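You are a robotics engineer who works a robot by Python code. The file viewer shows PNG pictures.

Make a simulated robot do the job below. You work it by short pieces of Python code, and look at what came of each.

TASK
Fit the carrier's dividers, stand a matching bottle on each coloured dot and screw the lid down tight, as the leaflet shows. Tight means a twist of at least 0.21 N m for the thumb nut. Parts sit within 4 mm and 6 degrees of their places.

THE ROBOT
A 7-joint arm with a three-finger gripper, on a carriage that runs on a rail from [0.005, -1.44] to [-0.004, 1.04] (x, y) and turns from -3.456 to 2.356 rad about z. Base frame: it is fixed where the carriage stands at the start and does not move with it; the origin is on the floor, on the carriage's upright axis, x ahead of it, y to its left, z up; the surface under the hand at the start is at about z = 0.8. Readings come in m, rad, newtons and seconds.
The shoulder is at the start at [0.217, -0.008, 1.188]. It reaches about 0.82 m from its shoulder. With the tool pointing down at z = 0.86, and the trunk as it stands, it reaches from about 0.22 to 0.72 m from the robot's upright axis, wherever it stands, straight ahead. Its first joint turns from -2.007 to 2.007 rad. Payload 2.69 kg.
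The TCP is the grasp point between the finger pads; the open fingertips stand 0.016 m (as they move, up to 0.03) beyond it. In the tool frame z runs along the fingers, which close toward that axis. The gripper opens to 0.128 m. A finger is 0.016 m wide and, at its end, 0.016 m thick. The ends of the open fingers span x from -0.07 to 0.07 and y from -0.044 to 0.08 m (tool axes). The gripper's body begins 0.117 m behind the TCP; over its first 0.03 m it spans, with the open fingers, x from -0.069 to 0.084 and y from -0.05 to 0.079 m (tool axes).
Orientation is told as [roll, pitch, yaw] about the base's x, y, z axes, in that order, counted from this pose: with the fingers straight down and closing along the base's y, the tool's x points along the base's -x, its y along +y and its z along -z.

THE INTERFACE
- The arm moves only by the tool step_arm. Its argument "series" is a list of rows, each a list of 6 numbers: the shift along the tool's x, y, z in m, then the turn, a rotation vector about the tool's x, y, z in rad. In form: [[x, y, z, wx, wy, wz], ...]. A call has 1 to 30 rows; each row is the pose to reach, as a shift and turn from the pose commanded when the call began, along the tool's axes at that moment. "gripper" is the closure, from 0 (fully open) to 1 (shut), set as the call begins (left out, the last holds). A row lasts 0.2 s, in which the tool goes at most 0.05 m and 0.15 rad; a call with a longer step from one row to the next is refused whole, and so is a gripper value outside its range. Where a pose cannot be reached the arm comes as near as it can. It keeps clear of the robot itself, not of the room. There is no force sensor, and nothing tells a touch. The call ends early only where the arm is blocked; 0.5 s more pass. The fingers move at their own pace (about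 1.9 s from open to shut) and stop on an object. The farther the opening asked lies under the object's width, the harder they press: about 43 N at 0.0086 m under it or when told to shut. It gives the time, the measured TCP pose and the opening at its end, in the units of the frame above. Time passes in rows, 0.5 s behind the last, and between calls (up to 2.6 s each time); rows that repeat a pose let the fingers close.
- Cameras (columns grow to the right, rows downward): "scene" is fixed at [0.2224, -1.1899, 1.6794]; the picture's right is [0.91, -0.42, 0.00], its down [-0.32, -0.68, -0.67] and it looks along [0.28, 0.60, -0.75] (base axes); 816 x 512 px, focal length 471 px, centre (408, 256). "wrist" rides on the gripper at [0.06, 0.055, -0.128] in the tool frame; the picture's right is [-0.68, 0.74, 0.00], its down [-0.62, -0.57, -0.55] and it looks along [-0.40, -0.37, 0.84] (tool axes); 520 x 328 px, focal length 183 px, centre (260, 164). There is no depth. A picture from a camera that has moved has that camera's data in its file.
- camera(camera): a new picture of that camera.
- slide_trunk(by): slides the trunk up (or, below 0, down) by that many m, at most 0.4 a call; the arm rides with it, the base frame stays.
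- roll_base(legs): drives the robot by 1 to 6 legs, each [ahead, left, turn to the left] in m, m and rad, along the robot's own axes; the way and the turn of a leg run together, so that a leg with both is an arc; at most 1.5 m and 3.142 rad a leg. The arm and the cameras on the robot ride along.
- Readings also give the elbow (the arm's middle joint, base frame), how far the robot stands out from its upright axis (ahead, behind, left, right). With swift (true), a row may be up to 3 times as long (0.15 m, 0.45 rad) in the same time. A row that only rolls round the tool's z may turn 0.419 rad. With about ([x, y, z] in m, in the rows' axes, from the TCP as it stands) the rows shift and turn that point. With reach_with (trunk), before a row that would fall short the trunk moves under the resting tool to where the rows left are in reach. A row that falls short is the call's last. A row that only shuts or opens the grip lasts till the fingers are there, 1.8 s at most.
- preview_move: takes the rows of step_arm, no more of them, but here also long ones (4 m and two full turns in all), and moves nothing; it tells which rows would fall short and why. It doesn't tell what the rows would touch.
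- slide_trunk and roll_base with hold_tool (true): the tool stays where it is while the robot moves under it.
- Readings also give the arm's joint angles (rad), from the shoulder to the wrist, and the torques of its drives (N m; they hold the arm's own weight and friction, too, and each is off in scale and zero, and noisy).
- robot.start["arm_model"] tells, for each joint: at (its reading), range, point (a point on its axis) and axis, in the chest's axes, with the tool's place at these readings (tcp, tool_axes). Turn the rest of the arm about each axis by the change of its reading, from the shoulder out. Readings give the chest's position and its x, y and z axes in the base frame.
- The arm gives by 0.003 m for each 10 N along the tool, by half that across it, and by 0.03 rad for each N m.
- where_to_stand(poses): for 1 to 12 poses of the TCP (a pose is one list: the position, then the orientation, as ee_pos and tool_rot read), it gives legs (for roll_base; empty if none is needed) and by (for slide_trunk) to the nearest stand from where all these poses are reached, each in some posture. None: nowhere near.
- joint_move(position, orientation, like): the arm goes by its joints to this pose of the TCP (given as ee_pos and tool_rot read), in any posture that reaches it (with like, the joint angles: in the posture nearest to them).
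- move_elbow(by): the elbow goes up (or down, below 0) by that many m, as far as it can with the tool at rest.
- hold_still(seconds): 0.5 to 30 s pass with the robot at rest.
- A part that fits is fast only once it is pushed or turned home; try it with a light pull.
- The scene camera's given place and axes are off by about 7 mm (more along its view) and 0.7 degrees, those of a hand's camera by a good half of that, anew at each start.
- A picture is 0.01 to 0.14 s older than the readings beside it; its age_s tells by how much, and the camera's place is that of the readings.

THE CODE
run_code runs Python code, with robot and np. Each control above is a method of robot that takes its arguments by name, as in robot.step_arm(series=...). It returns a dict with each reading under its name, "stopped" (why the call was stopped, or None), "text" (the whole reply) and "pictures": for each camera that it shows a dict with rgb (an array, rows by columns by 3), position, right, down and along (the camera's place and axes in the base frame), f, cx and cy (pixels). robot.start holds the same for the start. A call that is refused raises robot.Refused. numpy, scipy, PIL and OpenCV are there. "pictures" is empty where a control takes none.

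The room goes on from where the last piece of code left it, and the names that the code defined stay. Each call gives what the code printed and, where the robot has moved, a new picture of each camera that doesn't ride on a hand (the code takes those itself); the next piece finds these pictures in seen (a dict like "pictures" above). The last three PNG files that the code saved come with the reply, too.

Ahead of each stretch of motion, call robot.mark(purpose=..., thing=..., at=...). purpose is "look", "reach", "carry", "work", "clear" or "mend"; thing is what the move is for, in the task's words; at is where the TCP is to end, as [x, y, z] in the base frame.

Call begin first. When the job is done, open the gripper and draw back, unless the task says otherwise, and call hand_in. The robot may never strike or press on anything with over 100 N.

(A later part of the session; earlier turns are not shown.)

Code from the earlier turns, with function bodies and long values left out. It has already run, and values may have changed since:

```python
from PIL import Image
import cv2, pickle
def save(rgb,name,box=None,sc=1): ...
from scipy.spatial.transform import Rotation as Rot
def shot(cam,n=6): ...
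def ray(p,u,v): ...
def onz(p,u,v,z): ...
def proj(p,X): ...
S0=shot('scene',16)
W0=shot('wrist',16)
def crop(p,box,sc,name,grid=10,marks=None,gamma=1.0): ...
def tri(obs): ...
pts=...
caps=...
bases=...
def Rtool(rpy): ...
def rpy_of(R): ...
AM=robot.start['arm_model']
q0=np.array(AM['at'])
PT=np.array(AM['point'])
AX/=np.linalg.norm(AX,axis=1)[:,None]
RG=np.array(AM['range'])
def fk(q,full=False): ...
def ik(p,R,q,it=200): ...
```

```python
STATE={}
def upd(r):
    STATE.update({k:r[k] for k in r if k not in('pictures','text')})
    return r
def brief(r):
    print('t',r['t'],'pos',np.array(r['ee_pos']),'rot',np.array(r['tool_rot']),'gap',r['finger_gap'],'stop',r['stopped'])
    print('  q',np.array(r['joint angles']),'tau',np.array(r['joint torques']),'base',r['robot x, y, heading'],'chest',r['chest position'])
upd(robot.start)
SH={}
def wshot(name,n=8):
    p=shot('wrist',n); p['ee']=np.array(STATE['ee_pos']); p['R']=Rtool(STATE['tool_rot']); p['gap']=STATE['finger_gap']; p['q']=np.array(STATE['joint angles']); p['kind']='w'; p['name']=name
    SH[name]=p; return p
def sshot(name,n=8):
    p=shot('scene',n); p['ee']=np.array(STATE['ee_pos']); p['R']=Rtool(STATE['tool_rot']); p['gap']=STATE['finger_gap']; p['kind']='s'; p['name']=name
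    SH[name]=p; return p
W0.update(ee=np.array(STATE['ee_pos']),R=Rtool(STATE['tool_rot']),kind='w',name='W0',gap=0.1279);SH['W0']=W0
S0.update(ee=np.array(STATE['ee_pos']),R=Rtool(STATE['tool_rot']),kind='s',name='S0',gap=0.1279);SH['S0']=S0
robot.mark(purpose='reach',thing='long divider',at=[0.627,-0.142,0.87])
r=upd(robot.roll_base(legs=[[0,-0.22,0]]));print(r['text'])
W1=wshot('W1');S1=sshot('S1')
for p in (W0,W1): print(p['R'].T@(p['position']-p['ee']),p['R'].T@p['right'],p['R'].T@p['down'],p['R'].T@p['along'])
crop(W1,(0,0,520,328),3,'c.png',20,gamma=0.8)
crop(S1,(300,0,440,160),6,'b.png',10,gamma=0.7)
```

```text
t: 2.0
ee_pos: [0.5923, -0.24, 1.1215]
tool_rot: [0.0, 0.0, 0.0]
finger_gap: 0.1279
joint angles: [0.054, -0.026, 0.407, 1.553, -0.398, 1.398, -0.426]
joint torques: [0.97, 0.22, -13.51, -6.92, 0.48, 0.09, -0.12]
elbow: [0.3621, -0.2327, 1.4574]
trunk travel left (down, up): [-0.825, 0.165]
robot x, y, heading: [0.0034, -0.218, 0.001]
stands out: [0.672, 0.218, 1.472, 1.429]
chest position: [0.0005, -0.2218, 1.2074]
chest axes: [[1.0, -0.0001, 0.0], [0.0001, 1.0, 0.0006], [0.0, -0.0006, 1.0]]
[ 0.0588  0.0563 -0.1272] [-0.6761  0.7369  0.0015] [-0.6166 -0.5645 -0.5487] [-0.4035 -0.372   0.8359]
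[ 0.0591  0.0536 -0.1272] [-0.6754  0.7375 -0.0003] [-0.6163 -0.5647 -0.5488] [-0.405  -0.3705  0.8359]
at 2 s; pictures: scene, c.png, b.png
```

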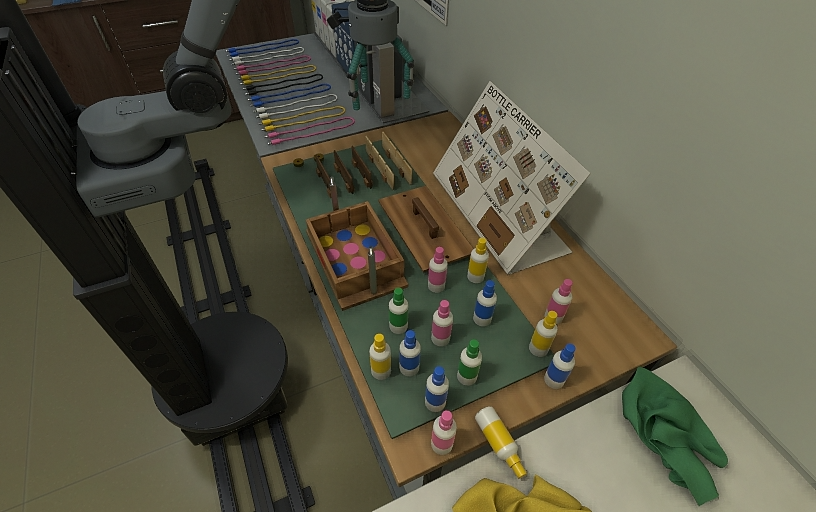

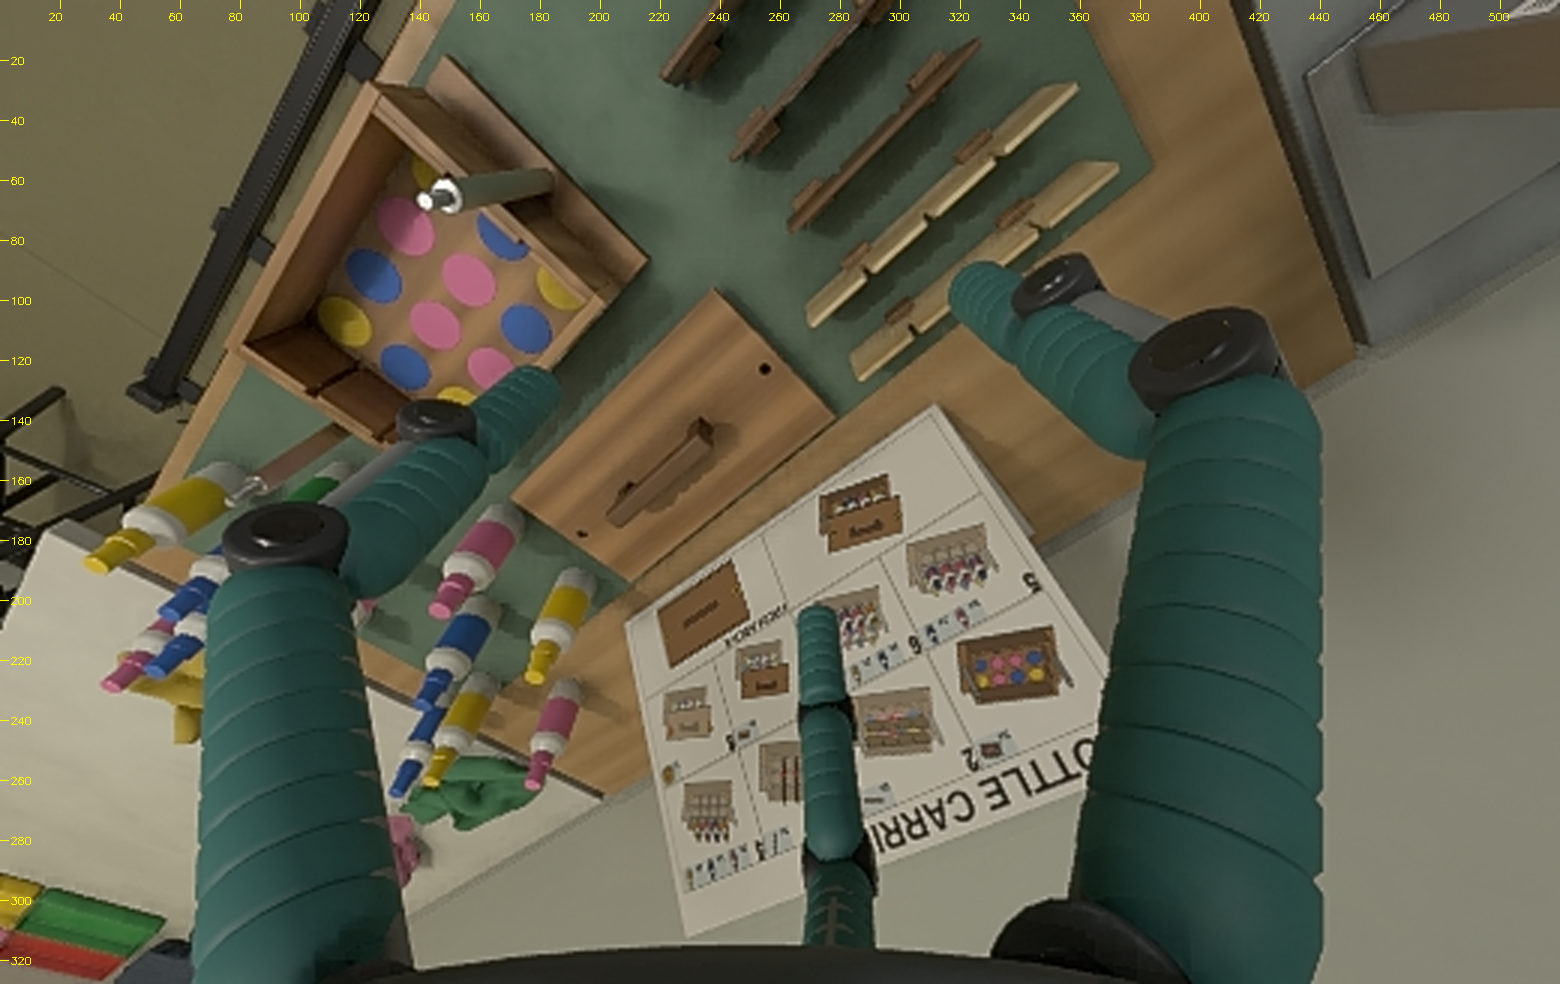

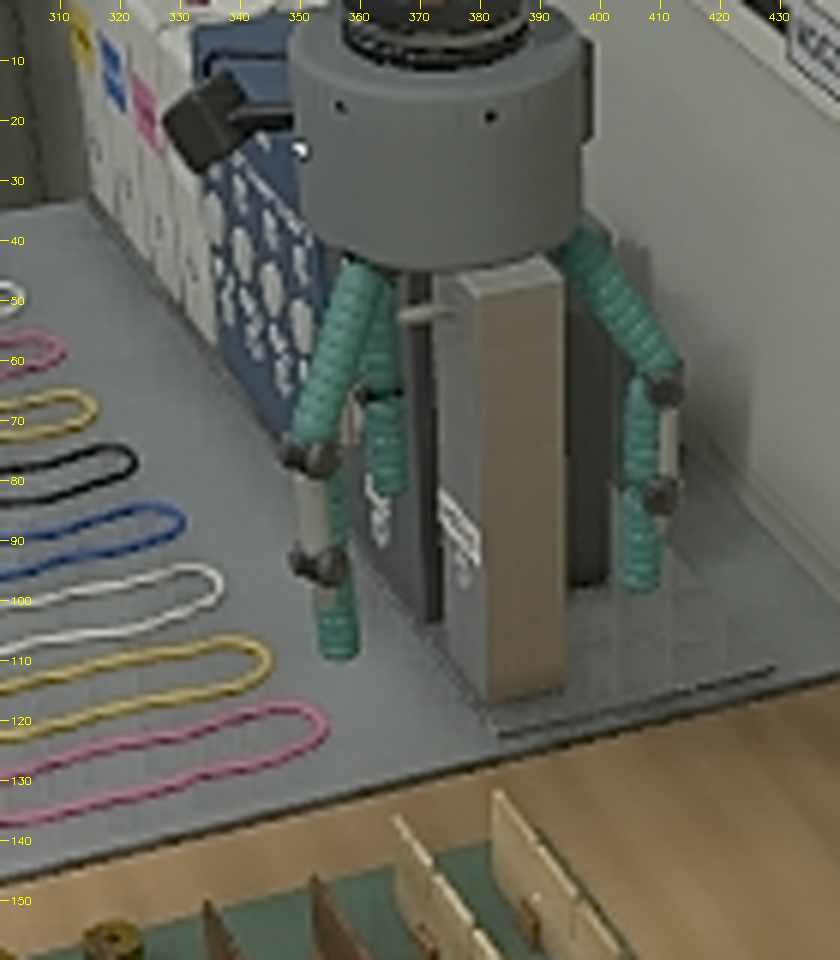

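```python
print(STATE)
CMD={'p':np.array([0.5917,-0.2410,1.1218]),'R':Rtool([0,0,0])}
LOG=[]
def Ry(deg): return Rtool([0,0,np.radians(deg)])
def rows_from(poses):
    out=[]
    for p,R in poses:
        out.append(list(map(float,np.r_[CMD['R'].T@(p-CMD['p']),Rot.from_matrix(CMD['R'].T@R).as_rotvec()])))
    return out
def plan(wps,v=0.04,w=0.13,blend=0.03,ease=True,vend=None,nmin=1):
    """wps: list of (p,R). Rounded corners, eased ends; returns poses per row"""
    P=[CMD['p']]+[np.array(a,float) for a,b in wps]; Rs=[CMD['R']]+[b for a,b in wps]
    rv=[np.zeros(3)]
    # dense polyline in (p, rot)
    dp=[];dR=[]
    for i in range(len(P)-1):
        d=Rot.from_matrix(Rs[i+1]@Rs[i].T).as_rotvec()
        n=max(2,int(max(np.linalg.norm(P[i+1]-P[i])/0.001,np.linalg.norm(d)/(0.001*w/v))))
        for s in np.arange(n)/n:
            dp.append(P[i]+(P[i+1]-P[i])*s); dR.append(Rot.from_rotvec(d*s).as_matrix()@Rs[i])
    dp.append(P[-1]);dR.append(Rs[-1]);dp=np.array(dp);dR=np.array(dR)
    N=len(dp);k=int(blend/0.001)
    if len(wps)>1 and k>0:
        sp=dp.copy();sR=dR.copy()
        for i in range(N):
            h=min(k,i,N-1-i)
            if h>0:
                sp[i]=dp[i-h:i+h+1].mean(0);U,_,Vt=np.linalg.svd(dR[i-h:i+h+1].mean(0));sR[i]=U@Vt
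        dp,dR=sp,sR
    ds=np.maximum(np.linalg.norm(np.diff(dp,axis=0),axis=1)/v,Rot.from_matrix(dR[1:]@dR[:-1].transpose(0,2,1)).magnitude()/w)
    s=np.r_[0,np.cumsum(ds)];T=s[-1]
    if ease and T>2.0:
        n=int(np.ceil(T+1.1)); wt=np.ones(n); wt[0]=0.55; wt[-1]=0.35
        if n>5: n+=1; wt=np.ones(n); wt[0]=0.5; wt[-1]=0.25; wt[-2]=0.65
    else:
        n=max(nmin,int(np.ceil(T-1e-9))); wt=np.ones(n)
    ss=np.cumsum(wt)/wt.sum()*T
    out=[]
    for x in ss:
        f=np.interp(x,s,np.arange(N));i=min(int(f),N-2);a=f-i
        U,_,Vt=np.linalg.svd(dR[i]*(1-a)+dR[i+1]*a)
        out.append((dp[i]*(1-a)+dp[i+1]*a,U@Vt))
    out[-1]=(P[-1],Rs[-1])
    return out
def run(poses,g=None,quiet=False,**kw):
    r=None
    while poses:
        part,poses=poses[:30],poses[30:]
        a=dict(series=rows_from(part),**kw)
        if g is not None: a['gripper']=float(g)
        r=upd(robot.step_arm(**a))
        CMD['p'],CMD['R']=np.array(part[-1][0]),part[-1][1]
        e=np.array(r['ee_pos'])-CMD['p']; er=Rot.from_matrix(Rtool(r['tool_rot'])@CMD['R'].T).as_rotvec()
        LOG.append((r['t'],CMD['p'].copy(),CMD['R'].copy(),{k:r[k] for k in r if k not in('pictures','text')}))
        if r['stopped'] or np.linalg.norm(e)>0.008:
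            print('!!',r['text']); break
    if not quiet:
        brief(r); print('  err mm',np.round(e*1000,1),'mrad',np.round(er*1000,1))
    return r
def go(wps,g=None,quiet=False,**kw): return run(plan(wps,**kw),g,quiet)
def prev(poses):
    t=robot.preview_move(series=rows_from(poses[:30]))['text']; print(t)
pl=plan([([0.627,-0.142,0.935],Ry(30))]);print(len(pl));prev(pl)
```

```text
{'stopped': None, 't': 2.0, 'ee_pos': [0.5923, -0.24, 1.1215], 'tool_rot': [0.0, 0.0, 0.0], 'finger_gap': 0.1279, 'joint angles': [0.054, -0.026, 0.407, 1.553, -0.398, 1.398, -0.426], 'joint torques': [0.97, 0.22, -13.51, -6.92, 0.48, 0.09, -0.12], 'elbow': [0.3621, -0.2327, 1.4574], 'trunk travel left (down, up)': [-0.825, 0.165], 'robot x, y, heading': [0.0034, -0.218, 0.001], 'stands out': [0.672, 0.218, 1.472, 1.429], 'chest position': [0.0005, -0.2218, 1.2074], 'chest axes': [[1.0, -0.0001, 0.0], [0.0001, 1.0, 0.0006], [0.0, -0.0006, 1.0]], 'arm_model': {'at': [0.05411, -0.02618, 0.40701, 1.55317, -0.39776, 1.39731, -0.42569], 'range': [[-1.95477, 1.95477], [-2.35619, 2.35619], [-0.31416, 2.70526], [0.03491, 2.56563], [-2.86234, 2.86234], [-2.86234, 2.86234], [-3.00197, 3.00197]], 'point': [[0.06, 0.0, -0.1], [0.2168, -0.0085, -0.02], [0.2168, -0.0085, 0.0], [0.3627, -0.0126, 0.2498], [0.445, -0.0149, 0.254], [0.5916, -0.019, 0.1938], [0.5916, -0.019, 0.1238]], 'axis': [[0.0, 0.0, -1.0], [0.0, 0.0, -1.0], [0.0279, 0.9996, 0.0], [0.0279, 0.9996, 0.0], [0.9248, -0.0259, -0.3797], [0.3576, 0.7887, -0.5002], [-0.0001, 0.0, -1.0]], 'slides': [False, False, False, False, False, False, False], 'tcp': [0.5915, -0.019, -0.0862], 'tool_axes': [[-1.0, 0.0, 0.0001], [0.0, 1.0, 0.0], [-0.0001, 0.0, -1.0]]}}
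8
every row is in reach
at 2 s; pictures: scene
```

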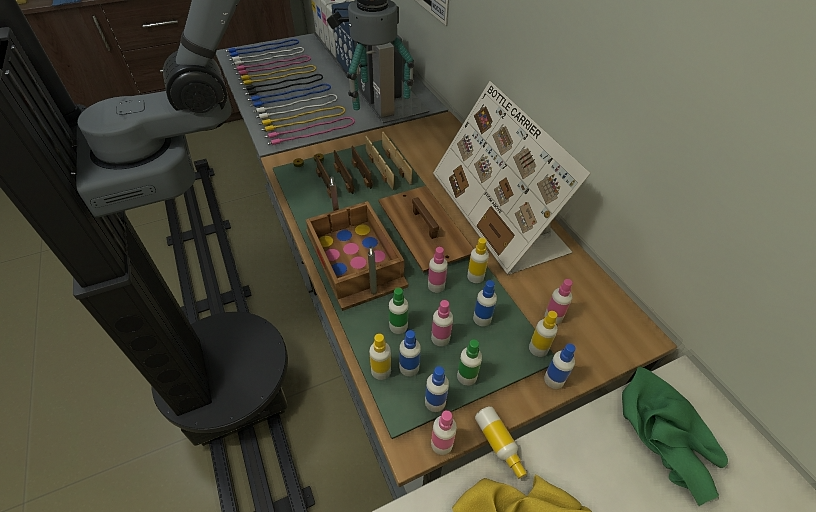

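```python
robot.mark(purpose='reach',thing='long divider',at=[0.624,-0.142,0.87])
r=run(pl,g=0.66)
W2=wshot('W2');S2=sshot('S2')
p=W2;print(p['R'].T@(p['position']-p['ee']),p['R'].T@p['right'],p['R'].T@p['down'],p['R'].T@p['along'])
crop(W2,(0,0,520,328),3,'c.png',20,gamma=0.8)
crop(S2,(300,30,440,200),6,'b.png',10,gamma=0.7)
```

```text
t 4.1 pos [ 0.6275 -0.1418  0.935 ] rot [-0.006 -0.001  0.52 ] gap 0.0432 stop None
  q [-0.044 -0.136  0.852  1.595 -0.218  0.808 -0.546] tau [  1.65   0.12 -17.17  -4.93   0.4   -0.05   0.  ] base [0.0034, -0.2185, 0.001] chest [0.0002, -0.2216, 1.2074]
  err mm [0.5 0.2 0. ] mrad [-4.7 -3.9 -3.6]
[ 0.0592  0.0545 -0.1281] [-0.6756  0.7373  0.0004] [-0.6176 -0.5658 -0.5463] [-0.4026 -0.3693  0.8375]
at 4 s; pictures: scene, c.png, b.png
```

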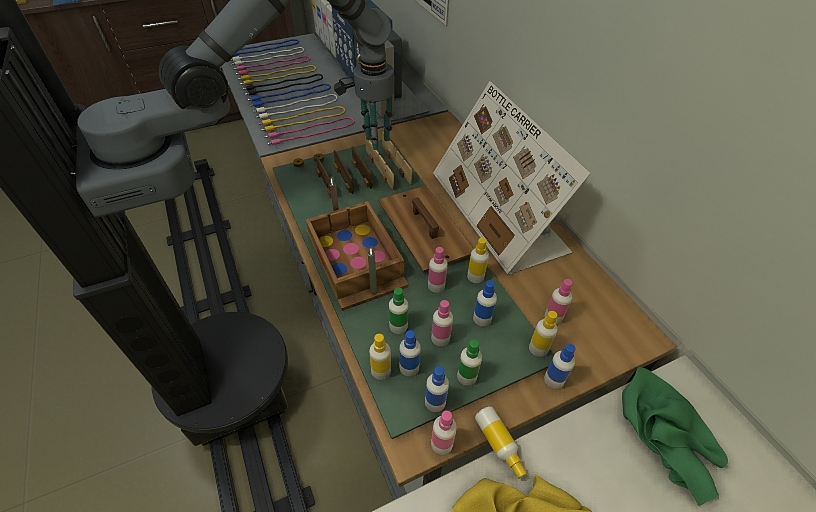

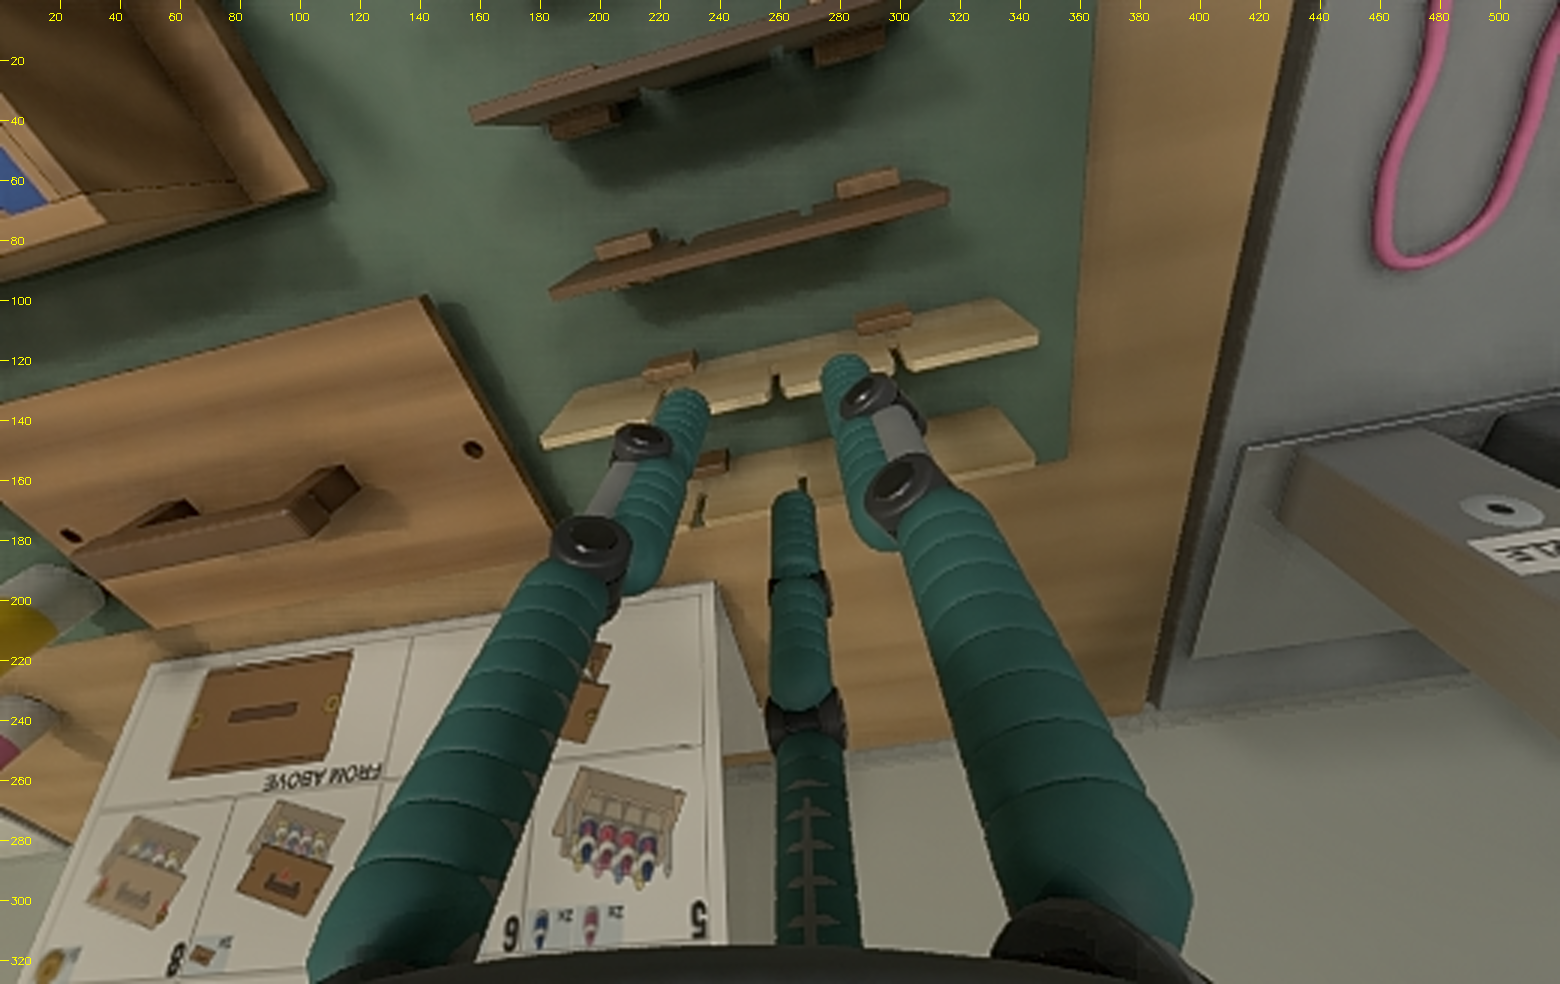

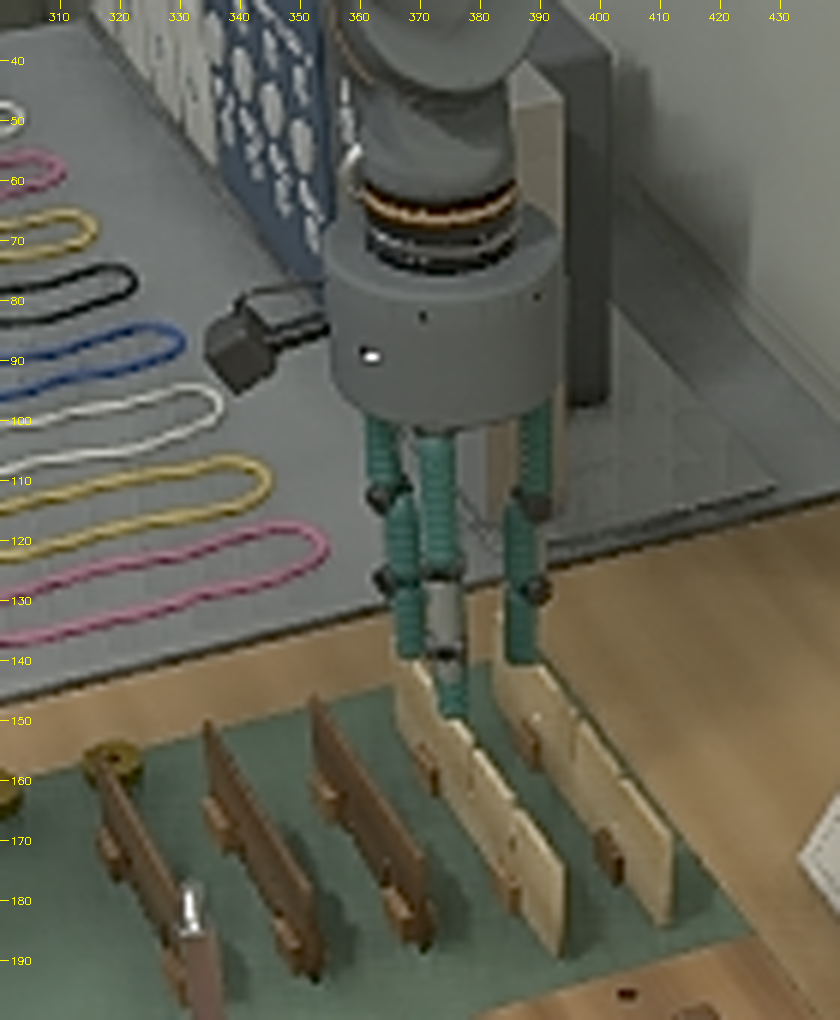

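```python
crop(W2,(150,0,370,190),6,'a.png',10,gamma=0.8)
crop(W1,(60,10,230,180),7,'b.png',10,gamma=0.8)
crop(W1,(160,0,400,200),5,'c.png',10,gamma=0.8)
```

```text
at 4 s; pictures: a.png, b.png, c.png
```

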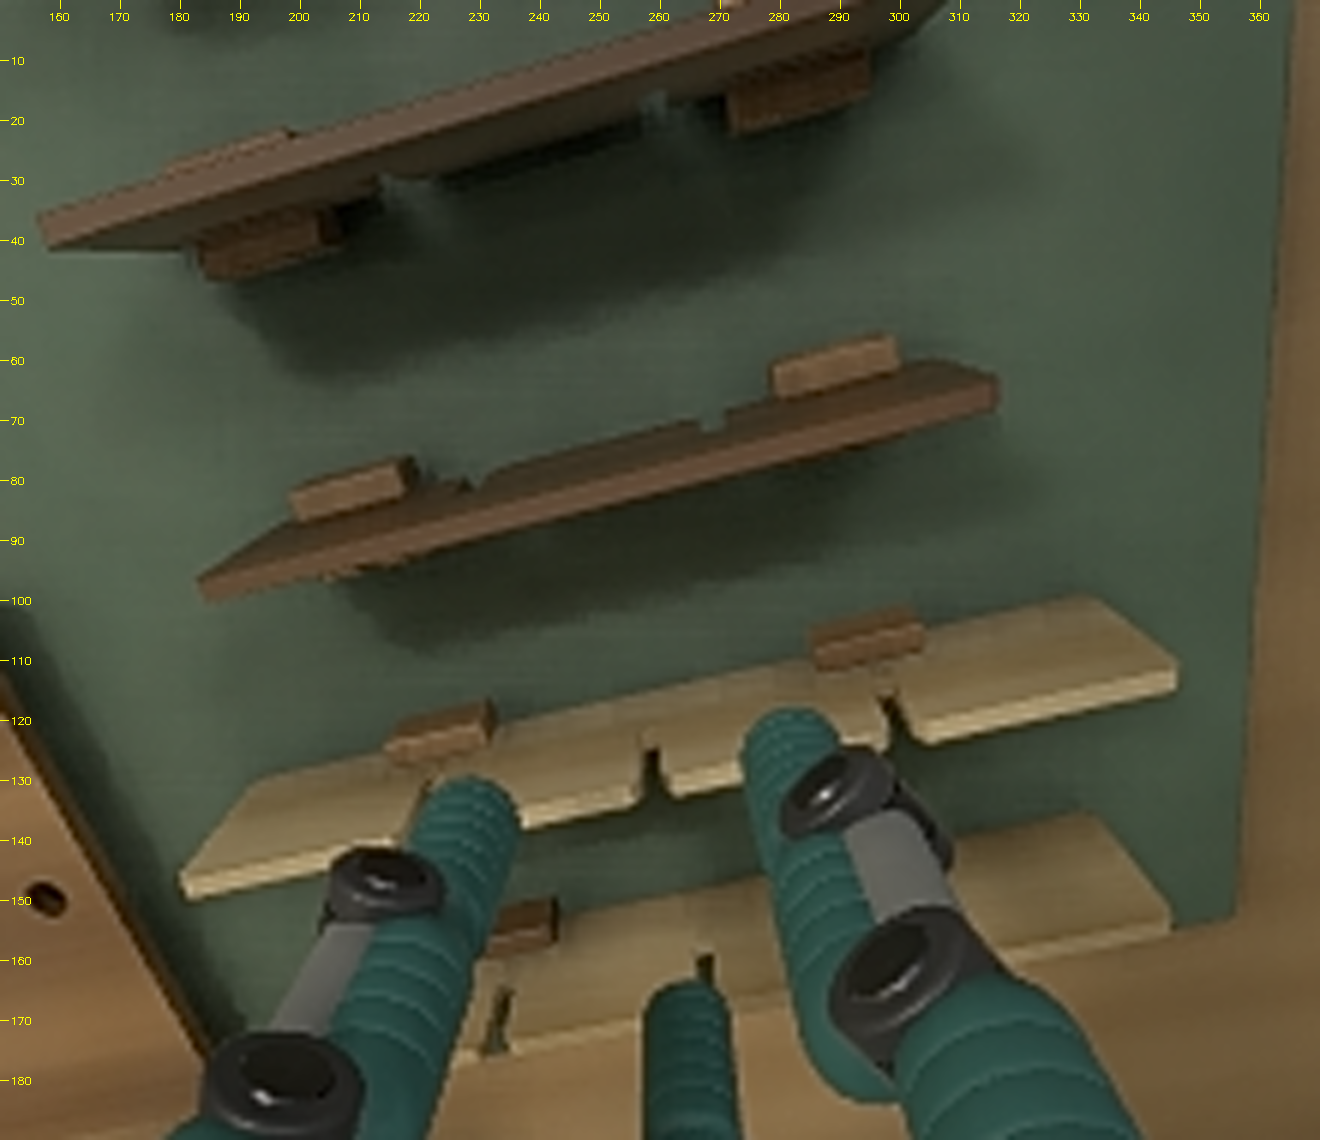

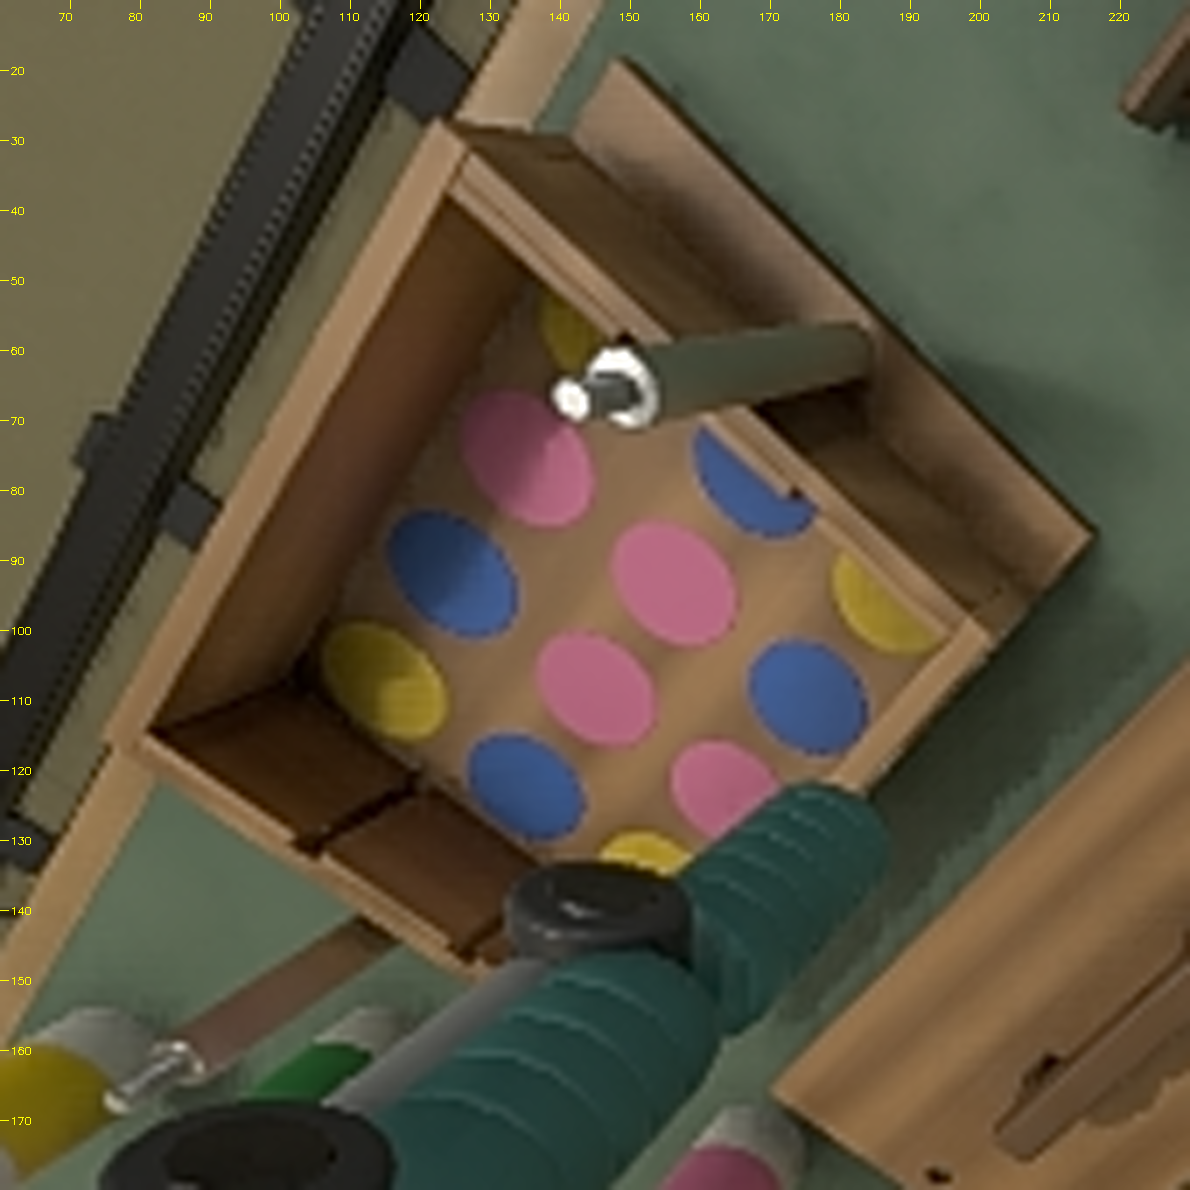

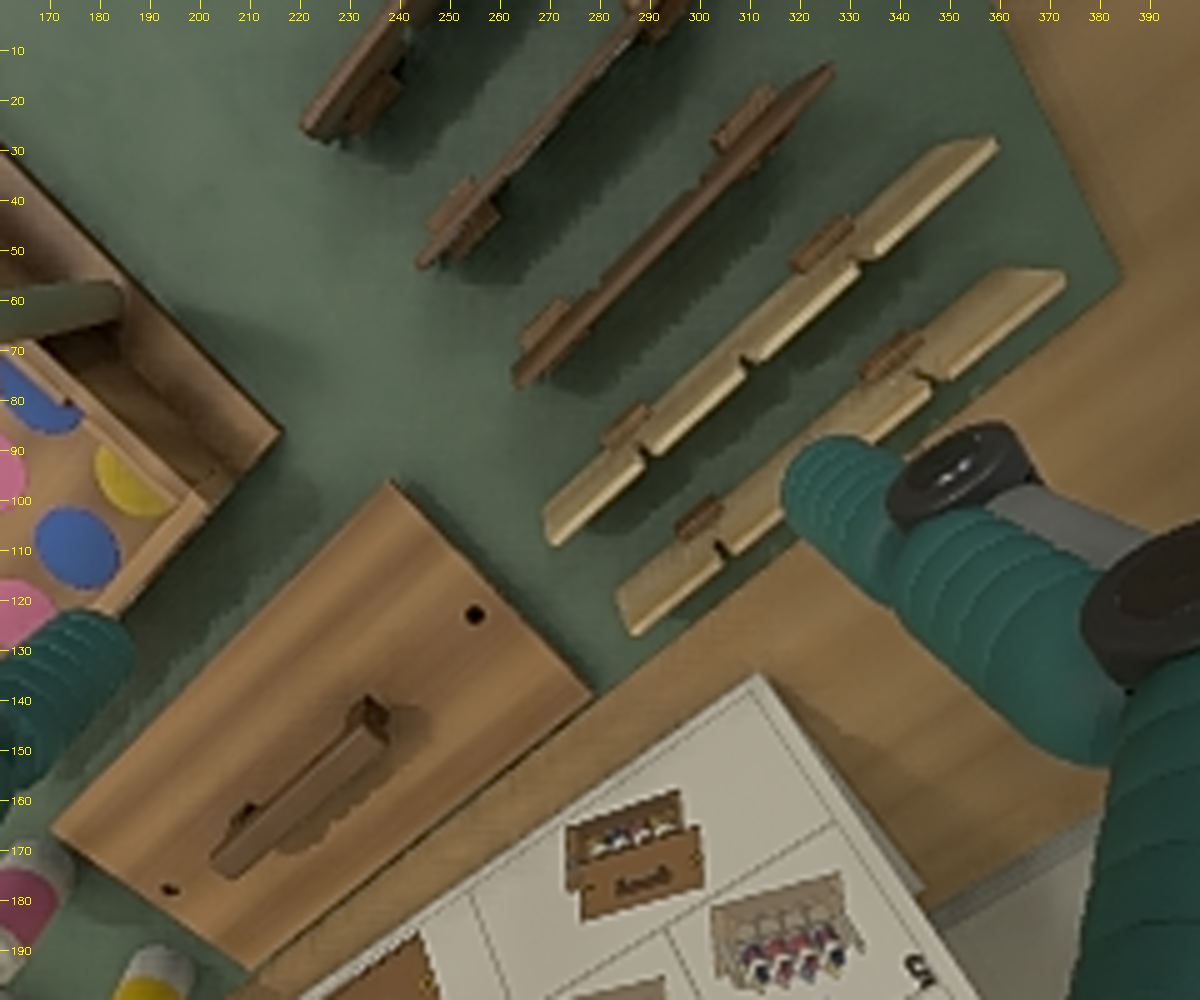

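```python
from scipy.optimize import least_squares
from scipy.ndimage import map_coordinates, gaussian_filter
M={};PR={}
def par(k,v,s): M[k]=float(v);PR[k]=(float(v),float(s))
CAMP=np.array([0.06,0.055,-0.128])
CAMR=np.mean([p['R'].T@np.c_[p['right'],p['down'],p['along']] for p in (W0,W1,W2)],0);U,_,Vt=np.linalg.svd(CAMR);CAMR=U@Vt
for i in range(3):
    par(f'wm{i}',0,0.003);par(f'wr{i}',0,0.007);par(f'sm{i}',0,0.008);par(f'sr{i}',0,0.012)
par('wf',0,0.0005);par('sf',0,0.0005)
def rv(v):
    a=np.sqrt(v[0]**2+v[1]**2+v[2]**2)
    K=np.array([[0,-v[2],v[1]],[v[2],0,-v[0]],[-v[1],v[0],0]])
    if a<1e-9: return np.eye(3)+K
    return np.eye(3)+np.sin(a)/a*K+(1-np.cos(a))/a**2*K@K
def addshot(n):
    p=SH[n]
    if p['kind']=='w':
        d=(p['position']-p['R']@CAMP)-p['ee']
        for i in range(3): par(f'{n}.p{i}',0.3*d[i],0.0006);par(f'{n}.r{i}',0,0.0008)
def toolpose(n,m=None):
    m=m or M;p=SH[n]
    if f'{n}.p0' not in m: return p['ee'],p['R']
    return p['ee']+[m[f'{n}.p{i}'] for i in range(3)],rv([m[f'{n}.r{i}'] for i in range(3)])@p['R']
def cam(n,m=None):
    m=m or M;p=SH[n]
    if p['kind']=='w':
        t,R=toolpose(n,m)
        pos=t+R@(CAMP+[m[f'wm{i}'] for i in range(3)]);C=R@rv([m[f'wr{i}'] for i in range(3)])@CAMR;f=p['f']*(1+m['wf'])
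    else:
        pos=S0['position']+[m[f'sm{i}'] for i in range(3)];C=rv([m[f'sr{i}'] for i in range(3)])@SC0;f=p['f']*(1+m['sf'])
    return dict(position=pos,right=C[:,0],down=C[:,1],along=C[:,2],f=f,cx=p['cx'],cy=p['cy'],rgb=p['rgb'])
U,_,Vt=np.linalg.svd(np.c_[S0['right'],S0['down'],S0['along']]);SC0=U@Vt
for n in ('W0','W1','W2'):addshot(n)
def loc(m,o,X):
    X=np.asarray(X,float);c,s=np.cos(m[o+'a']),np.sin(m[o+'a'])
    return np.stack([m[o+'x']+c*X[...,0]-s*X[...,1],m[o+'y']+s*X[...,0]+c*X[...,1],X[...,2]],-1)
def obj(o,x,y,a=0,s=0.03): par(o+'x',x,s);par(o+'y',y,s);par(o+'a',a,0.1)
obj('C',0.433,-0.43);obj('D',0.637,-0.42);obj('L1',0.627,-0.142);obj('L2',0.68,-0.142);obj('S1',0.462,-0.141);obj('S2',0.517,-0.141);obj('S3',0.573,-0.141)
obj('Mat',0.70,0.0);obj('N1',0.417,-0.027);obj('N2',0.479,-0.027)
for k,v in dict(ox=.083,oy=.112,zt=.86,pd=.051,zf=.812,by=.135,py=.123,zs=.94,zst=.96,hl=.1,hs=.07,th=.004,zd=.86,zds=.86,lhx=.07,lhy=.137,lz=.815,zm=.802,nz=.815,rd=.019,mw=.37,ml=.89).items(): par(k,v,0.03)
PO=[]
def pt(f,s=0.5,**obs):
    for n,uv in obs.items(): PO.append((n,f,np.array(uv,float),s))
def dot(i,j): return lambda m: loc(m,'C',[i*m['pd'],j*m['pd'],m['zf']])
pt(dot(0,1.5),S0=(344.3,235.3));pt(dot(1,1.5),S0=(362.5,229.7));pt(dot(0,.5),S0=(351,248.5),W1=(156.3,93.3));pt(dot(1,.5),S0=(370,242.5),W1=(175.5,109.5))
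pt(dot(0,-.5),S0=(358.2,262.6),W1=(145.3,108.4),W0=(105,162));pt(dot(-1,.5),W1=(135.4,75.5));pt(dot(-1,-.5),W1=(124.8,92));pt(dot(-1,-1.5),W1=(115,107.4));pt(dot(0,-1.5),W1=(135,122.3))
def cc(sx,sy,z='zt',y='oy'): return lambda m: loc(m,'C',[sx*m['ox'],sy*m[y],m[z]])
pt(cc(-1,1),S0=(306,219.5),W1=(123.3,26.8),W0=(74.5,116.5));pt(cc(1,1),S0=(367.5,201.3),W1=(201.7,101.3),W2=(35.5,73.5));pt(cc(1,-1),S0=(404,260.3));pt(cc(-1,-1),S0=(335.6,283.3),W1=(75,116.3))
pt(cc(-1,1,'zf','by'),W1=(148.3,18),W0=(100.3,101));pt(cc(1,1,'zf','by'),W1=(216,86.3),W2=(105,63.5));pt(cc(-1,-1,'zf','by'),S0=(342.3,308.3));pt(cc(1,-1,'zf','by'),S0=(408.3,284.6))
pt(lambda m:loc(m,'C',[0,m['py'],m['zst']]),W1=(141.5,67),W0=(81.3,159.8),S0=(331.6,178));pt(lambda m:loc(m,'C',[0,-m['py'],m['zst']]),W1=(76.8,167),W0=(43,219.5),S0=(371,247.3))
pt(lambda m:loc(m,'C',[0,m['py'],m['zs']]),W1=(149,65.3),W0=(90,154.3),S0=(332,184.5));pt(lambda m:loc(m,'C',[0,-m['py'],m['zs']]),W1=(85.7,161.7),S0=(371,254.3))
pt(lambda m:loc(m,'D',[0,m['py'],m['lz']]),S0=(404.5,195.7),W0=(199.2,173.4),W1=(255,123),W2=(157.7,149.8));pt(lambda m:loc(m,'D',[0,-m['py'],m['lz']]),S0=(447.3,256.6),W0=(154.6,213.3),W1=(194,177.8),W2=(23.7,178.3))
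pt(lambda m:loc(m,'D',[-m['lhx'],m['lhy'],m['lz']]),S0=(378.8,200.3),W0=(181.5,154.8),W1=(238,96.2),W2=(140,98.7));pt(lambda m:loc(m,'D',[-m['lhx'],-m['lhy'],m['lz']]),W1=(170.2,165.7),S0=(423.7,269.8));pt(lambda m:loc(m,'D',[m['lhx'],m['lhy'],m['lz']]),W1=(278.5,139),W0=(221,184.7))
def de(o,s): return lambda m: loc(m,o,[0,s*m['hl' if o[0]=='L' else 'hs'],m['zd' if o[0]=='L' else 'zds']])
pt(de('L1',1),S0=(366,136.3),W0=(263.6,115.3),W1=(358.8,28.6),W2=(346.2,112.8));pt(de('L1',-1),S0=(393.6,174.2),W0=(205.8,167.3),W1=(270.5,108.6),W2=(180.8,147.8))
pt(de('L2',1),S0=(382.8,131.8),W0=(279.6,132),W1=(372.6,55.6),W2=(345.2,153.5));pt(de('L2',-1),S0=(411.6,169.5),W0=(222,179.7),W1=(286.6,126.3))
pt(de('S3',1),S0=(352.4,145.6),W0=(236.5,106),W1=(326.3,13.6),W2=(316.3,65.2));pt(de('S3',-1),S0=(370.3,173.5),W0=(195.6,145.7),W1=(263.7,76.8),W2=(183.7,98.2))
pt(de('S2',-1),W1=(244,53),W2=(157,38.7));pt(de('S2',1),S0=(334.5,150.3));pt(de('S1',1),S0=(315.5,155),W0=(193,61));pt(de('S1',-1),W0=(153.8,112.5),W1=(221.3,25))
pt(lambda m:loc(m,'Mat',[0,0,m['zm']]),W0=(298.8,123.7),W1=(384.7,54.7),W2=(356,152.5))
pt(lambda m:loc(m,'Mat',[-m['mw'],0,m['zm']]),S0=(273.2,167.8));pt(lambda m:loc(m,'Mat',[-m['mw'],-m['ml'],m['zm']]),S0=(392,437.7))
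pt(lambda m:loc(m,'N1',[0,0,m['nz']]),S0=(297.8,161.2),W0=(194,20.7));pt(lambda m:loc(m,'N2',[0,0,m['nz']]),S0=(318.8,156.3),W0=(219.3,49.8))
EO=[]
class Tr(dict):
    def __init__(s,*a): super().__init__(*a); s.used=set()
    def __getitem__(s,k): s.used.add(k); return super().__getitem__(k)
def solve(po=None,eo=None,free=None,iters=8,verbose=True):
    po=PO if po is None else po; eo=EO if eo is None else eo
    fs=[]
    for n,f,uv,s in po: fs.append((lambda m,n=n,f=f,uv=uv,s=s:(proj(cam(n,m),f(m))-uv)/s))
    for n,f,uv,nr,s,tag in eo: fs.append((lambda m,n=n,f=f,uv=uv,nr=nr,s=s:(lambda c:((proj(c,f(m,c))-uv)*nr).sum(1)/s)(cam(n,m))))
    deps=[]
    for F in fs:
        t=Tr(M);F(t);deps.append(sorted(k for k in t.used if free is None or free(k)))
    keys=sorted(set(k for d in deps for k in d));ix={k:i for i,k in enumerate(keys)}
    for it in range(iters):
        A=np.diag([1/PR[k][1]**2 for k in keys]);b=np.array([(PR[k][0]-M[k])/PR[k][1]**2 for k in keys]);res=[]
        for j,(F,d) in enumerate(zip(fs,deps)):
            r=F(M);res.append(r)
            if not d: continue
            J=np.zeros((len(r),len(d)))
            for a,k in enumerate(d):
                v=M[k];M[k]=v+1e-6;J[:,a]=(F(M)-r)/1e-6;M[k]=v
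            if j<len(po): w=1/np.maximum(1,np.abs(r)/2)
            else: w=1/(1+(r/1.5)**2)*min(1,3/len(r))
            I=[ix[k] for k in d];A[np.ix_(I,I)]+=J.T@(J*w[:,None]);b[I]-=J.T@(w*r)
        dx=np.linalg.solve(A,b)
        for k in keys:M[k]+=dx[ix[k]]
        if np.abs(dx).max()<1e-5:break
    sd=dict(zip(keys,np.sqrt(np.diag(np.linalg.inv(A)))))
    global RES,SD;RES=res;SD=sd
    if verbose: print('  '.join(f'{k}={M[k]:.4f}({sd[k]*1000:.1f})' for k in keys if '.' not in k))
    return sd
sd=solve()
for (n,f,uv,s),r in zip(PO,RES):
    if np.abs(r*s).max()>0.8: print(n,uv,r*s)
for n in ('W0','W1','W2'): print(n,[round(M[f'{n}.{a}{i}']*1000,1) for a in 'pr' for i in range(3)])
```

```text
Ca=0.0011(3.5)  Cx=0.4410(1.9)  Cy=-0.4411(1.8)  Da=0.0007(3.9)  Dx=0.6402(1.8)  Dy=-0.4206(1.8)  L1a=0.0020(4.6)  L1x=0.6308(1.5)  L1y=-0.1413(1.5)  L2a=0.0060(5.8)  L2x=0.6854(1.6)  L2y=-0.1410(1.6)  Mata=0.0003(3.9)  Matx=0.7227(2.0)  Maty=-0.0013(1.8)  N1a=0.0000(100.0)  N1x=0.4198(1.7)  N1y=-0.0244(1.8)  N2a=0.0000(100.0)  N2x=0.4822(1.7)  N2y=-0.0252(1.8)  S1a=0.0101(7.1)  S1x=0.4655(1.6)  S1y=-0.1400(1.6)  S2a=-0.0006(11.7)  S2x=0.5210(1.7)  S2y=-0.1413(1.6)  S3a=-0.0009(4.9)  S3x=0.5755(1.5)  S3y=-0.1409(1.5)  by=0.1360(0.7)  hl=0.1009(0.5)  hs=0.0707(0.4)  lhx=0.0708(0.5)  lhy=0.1376(0.7)  lz=0.8240(3.0)  ml=0.8793(3.2)  mw=0.3754(2.1)  nz=0.8199(3.3)  ox=0.0811(0.3)  oy=0.1098(0.6)  pd=0.0502(0.4)  py=0.1225(0.6)  sf=0.0000(0.5)  sm0=0.0060(4.4)  sm1=0.0018(4.4)  sm2=-0.0075(4.4)  sr0=-0.0020(2.7)  sr1=-0.0092(3.2)  sr2=0.0041(3.3)  wf=-0.0000(0.5)  wm0=-0.0015(1.6)  wm1=0.0035(1.5)  wm2=-0.0007(2.7)  wr0=-0.0043(2.0)  wr1=0.0068(2.1)  wr2=0.0028(3.2)  zd=0.8589(3.0)  zds=0.8590(3.0)  zf=0.8160(3.1)  zm=0.8035(3.5)  zs=0.9462(2.9)  zst=0.9659(2.9)  zt=0.8739(3.0)
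W0 [105. 162.] [0.9929 0.2491]
W2 [105.   63.5] [-0.9166 -1.6747]
W0 [ 81.3 159.8] [ 0.8108 -0.1099]
W0 [ 43.  219.5] [-0.5786  1.178 ]
S0 [378.8 200.3] [-0.2672 -0.8382]
W0 [np.float64(0.5), np.float64(0.5), np.float64(-0.4), np.float64(-0.1), np.float64(-0.1), np.float64(0.3)]
W1 [np.float64(0.4), np.float64(-0.6), np.float64(0.1), np.float64(-0.2), np.float64(-0.0), np.float64(-0.6)]
W2 [np.float64(-0.1), np.float64(0.1), np.float64(-0.1), np.float64(0.1), np.float64(0.4), np.float64(0.2)]
at 4 s; pictures: none, as the robot has not moved
```

```python
par('fr',0.008,0.0005);par('fo',0.008,0.001)
FANG=np.radians([90,-30,210])
def seg(fa,fb): return lambda m,c,t: (lambda a,b:a+np.outer(t,b-a))(np.asarray(fa(m)),np.asarray(fb(m)))
def lseg(o,fa,fb): return lambda m,c,t: (lambda a,b:loc(m,o,a+np.outer(t,b-a)))(np.array(fa(m),float),np.array(fb(m),float))
def circ(fc,fr): return lambda m,c,t: np.asarray(fc(m))+fr(m)*np.c_[np.cos(2*np.pi*t),np.sin(2*np.pi*t),0*t]
def sil(fab,fr,side):
    def f(m,c,t):
        a,b=fab(m);a=np.asarray(a);b=np.asarray(b);d=(b-a)/np.linalg.norm(b-a);w=c['position']-a;w=w-d*(w@d);D=np.linalg.norm(w);w/=D;r=fr(m)
        n=w*r/D+side*np.cross(d,w)*np.sqrt(1-(r/D)**2)
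        return a+np.outer(t,b-a)+r*n
    return f
def fingax(n,k,z0,z1):
    def f(m):
        t,R=toolpose(n,m);r=SH[n]['gap']/2+m['fo'];x,y=r*np.cos(FANG[k]),r*np.sin(FANG[k])
        return t+R@[x,y,z0],t+R@[x,y,z1]
    return f
def fingmask(n):
    p=SH[n]
    if 'fm' in p: return p['fm']
    if p['kind']=='s': p['fm']=np.zeros(p['rgb'].shape[:2],bool);return p['fm']
    c=cam(n);t,R=toolpose(n);r=p['gap']/2+0.008;im=np.zeros(p['rgb'].shape[:2],np.uint8)
    zt=ztip(p['gap'])
    for a in FANG:
        e=np.array([np.cos(a),np.sin(a),0]);z=np.array([0,0,1.])
        for A,B,rad in ((e*r+z*(zt-0.008),e*r+z*(zt-0.07),0.0085),(e*(r+0.009)+z*(zt-0.036),e*(r+0.009)+z*(zt-0.078),0.0105),(e*(r+0.005)+z*(zt-0.078),e*0.036+z*(-0.112),0.0095)):
            for s in np.linspace(0,1,30):
                X=t+R@(A+(B-A)*s);dep=(X-c['position'])@c['along'];uv=proj(c,X)
                if dep>0.01: cv2.circle(im,(int(uv[0]),int(uv[1])),int(rad*c['f']/dep*1.12+2.5),1,-1)
    im[312:]=1
    p['fm']=im>0;return p['fm']
def ztip(gap): return 0.03-0.014*((gap/2+0.008-0.03)/0.042)**2
def occl(c,X,boxes):
    o=np.zeros(len(X),bool)
    for ob,lo,hi in boxes:
        ca,sa=np.cos(M[ob+'a']),np.sin(M[ob+'a']);Rm=np.array([[ca,sa,0],[-sa,ca,0],[0,0,1]]);T=np.array([M[ob+'x'],M[ob+'y'],0])
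        a=(X-T)@Rm.T;d=Rm@(c['position']-T)-a;d=d/np.linalg.norm(d,axis=1)[:,None];d[np.abs(d)<1e-9]=1e-9
        t1=(np.array(lo)+0.0003-a)/d;t2=(np.array(hi)-0.0003-a)/d
        tn=np.minimum(t1,t2).max(1);tf=np.maximum(t1,t2).min(1)
        o|=(tf>np.maximum(tn,0))
    return o
def edge(n,g,tag,t0=0.06,t1=0.94,R=1.6,s=0.25,thr=5,mask=True,boxes=(),out=None,step=1.5,minn=4):
    c=cam(n);p=SH[n];out=EO if out is None else out
    tt=np.linspace(t0,t1,30);X=g(M,c,tt)
    if ((X-c['position'])@c['along']).min()<0.02: return
    L=np.linalg.norm(np.diff(proj(c,X),axis=0),axis=1).sum()
    t=np.linspace(t0,t1,int(np.clip(L/step,5,120)));X=g(M,c,t);uv=proj(c,X);tg=proj(c,g(M,c,t+1e-4))-uv;tg/=np.linalg.norm(tg,axis=1)[:,None];nr=np.c_[-tg[:,1],tg[:,0]]
    H_,W_=p['rgb'].shape[:2];ok=(uv[:,0]>4)&(uv[:,0]<W_-4)&(uv[:,1]>4)&(uv[:,1]<H_-4)
    if mask:
        fm=fingmask(n);ok&=~fm[np.clip(uv[:,1].astype(int),0,H_-1),np.clip(uv[:,0].astype(int),0,W_-1)]
    ok&=~occl(c,X,boxes)
    if ok.sum()<minn:return
    t,uv,nr,tg=t[ok],uv[ok],nr[ok],tg[ok]
    d=np.arange(-R-0.75,R+0.76,0.125)
    prof=0
    for a in (-0.8,0,0.8):
        Q=uv[:,None]+d[None,:,None]*nr[:,None]+a*tg[:,None]-0.5
        prof=prof+np.stack([map_coordinates(p['rgb'][...,ch],[Q[...,1],Q[...,0]],order=3,prefilter=False) for ch in range(3)],-1)/3
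    G=np.linalg.norm(prof[:,8:]-prof[:,:-8],axis=2);dd=d[4:-4]
    pk=(G[:,1:-1]>=G[:,:-2])&(G[:,1:-1]>G[:,2:])
    sc=np.where(pk,G[:,1:-1]*np.exp(-0.5*(dd[1:-1]/(R*0.9))**2),0);i=sc.argmax(1)+1;a=np.arange(len(i))
    ok=(sc.max(1)>0)&(G[a,i]>thr)
    off=dd[i]+0.125*0.5*(G[a,i-1]-G[a,i+1])/np.minimum(G[a,i-1]-2*G[a,i]+G[a,i+1],-1e-9)
    if ok.sum()<minn:return
    t=t[ok];out.append((n,(lambda m,c,t=t:g(m,c,t)),(uv+off[:,None]*nr)[ok],nr[ok],s,tag))
def show(n,box,sc,name,eo=None,extra=None,gamma=0.8):
    crop(SH[n],box,sc,name,20,gamma=gamma);im=np.array(Image.open(name));c=cam(n)
    for nn,f,uv,nr,s,tag in (EO if eo is None else eo):
        if nn!=n:continue
        for a in proj(c,f(M,c)): cv2.circle(im,(int((a[0]-box[0])*sc),int((a[1]-box[1])*sc)),1,(255,0,0),-1)
        for a in uv: cv2.circle(im,(int((a[0]-box[0])*sc),int((a[1]-box[1])*sc)),1,(0,255,255),-1)
    if extra is not None:
        for a in proj(c,np.array(extra)): cv2.circle(im,(int((a[0]-box[0])*sc),int((a[1]-box[1])*sc)),1,(255,255,0),-1)
    Image.fromarray(im).save(name)
def fing_edges(n,R=2.5,out=None):
    zt=ztip(SH[n]['gap'])
    for k in range(3):
        for sd_ in (-1,1):
            edge(n,sil(fingax(n,k,zt-0.010,zt-(0.026 if k<2 else 0.03)),lambda m:m['fr'],sd_),f'f{k}{sd_}',0,1,R=R,mask=False,s=0.3,out=out,step=1,thr=4)
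EO.clear()
for n in ('W0','W1','W2'): fing_edges(n,3.5)
show('W2',(190,100,330,220),8,'a.png');show('W1',(130,70,370,250),5,'b.png')
im=W2['rgb'].copy();im[fingmask('W2')]*=0.4;save(im,'c.png',None,2)
```

```text
at 4 s; pictures: a.png, b.png, c.png
```

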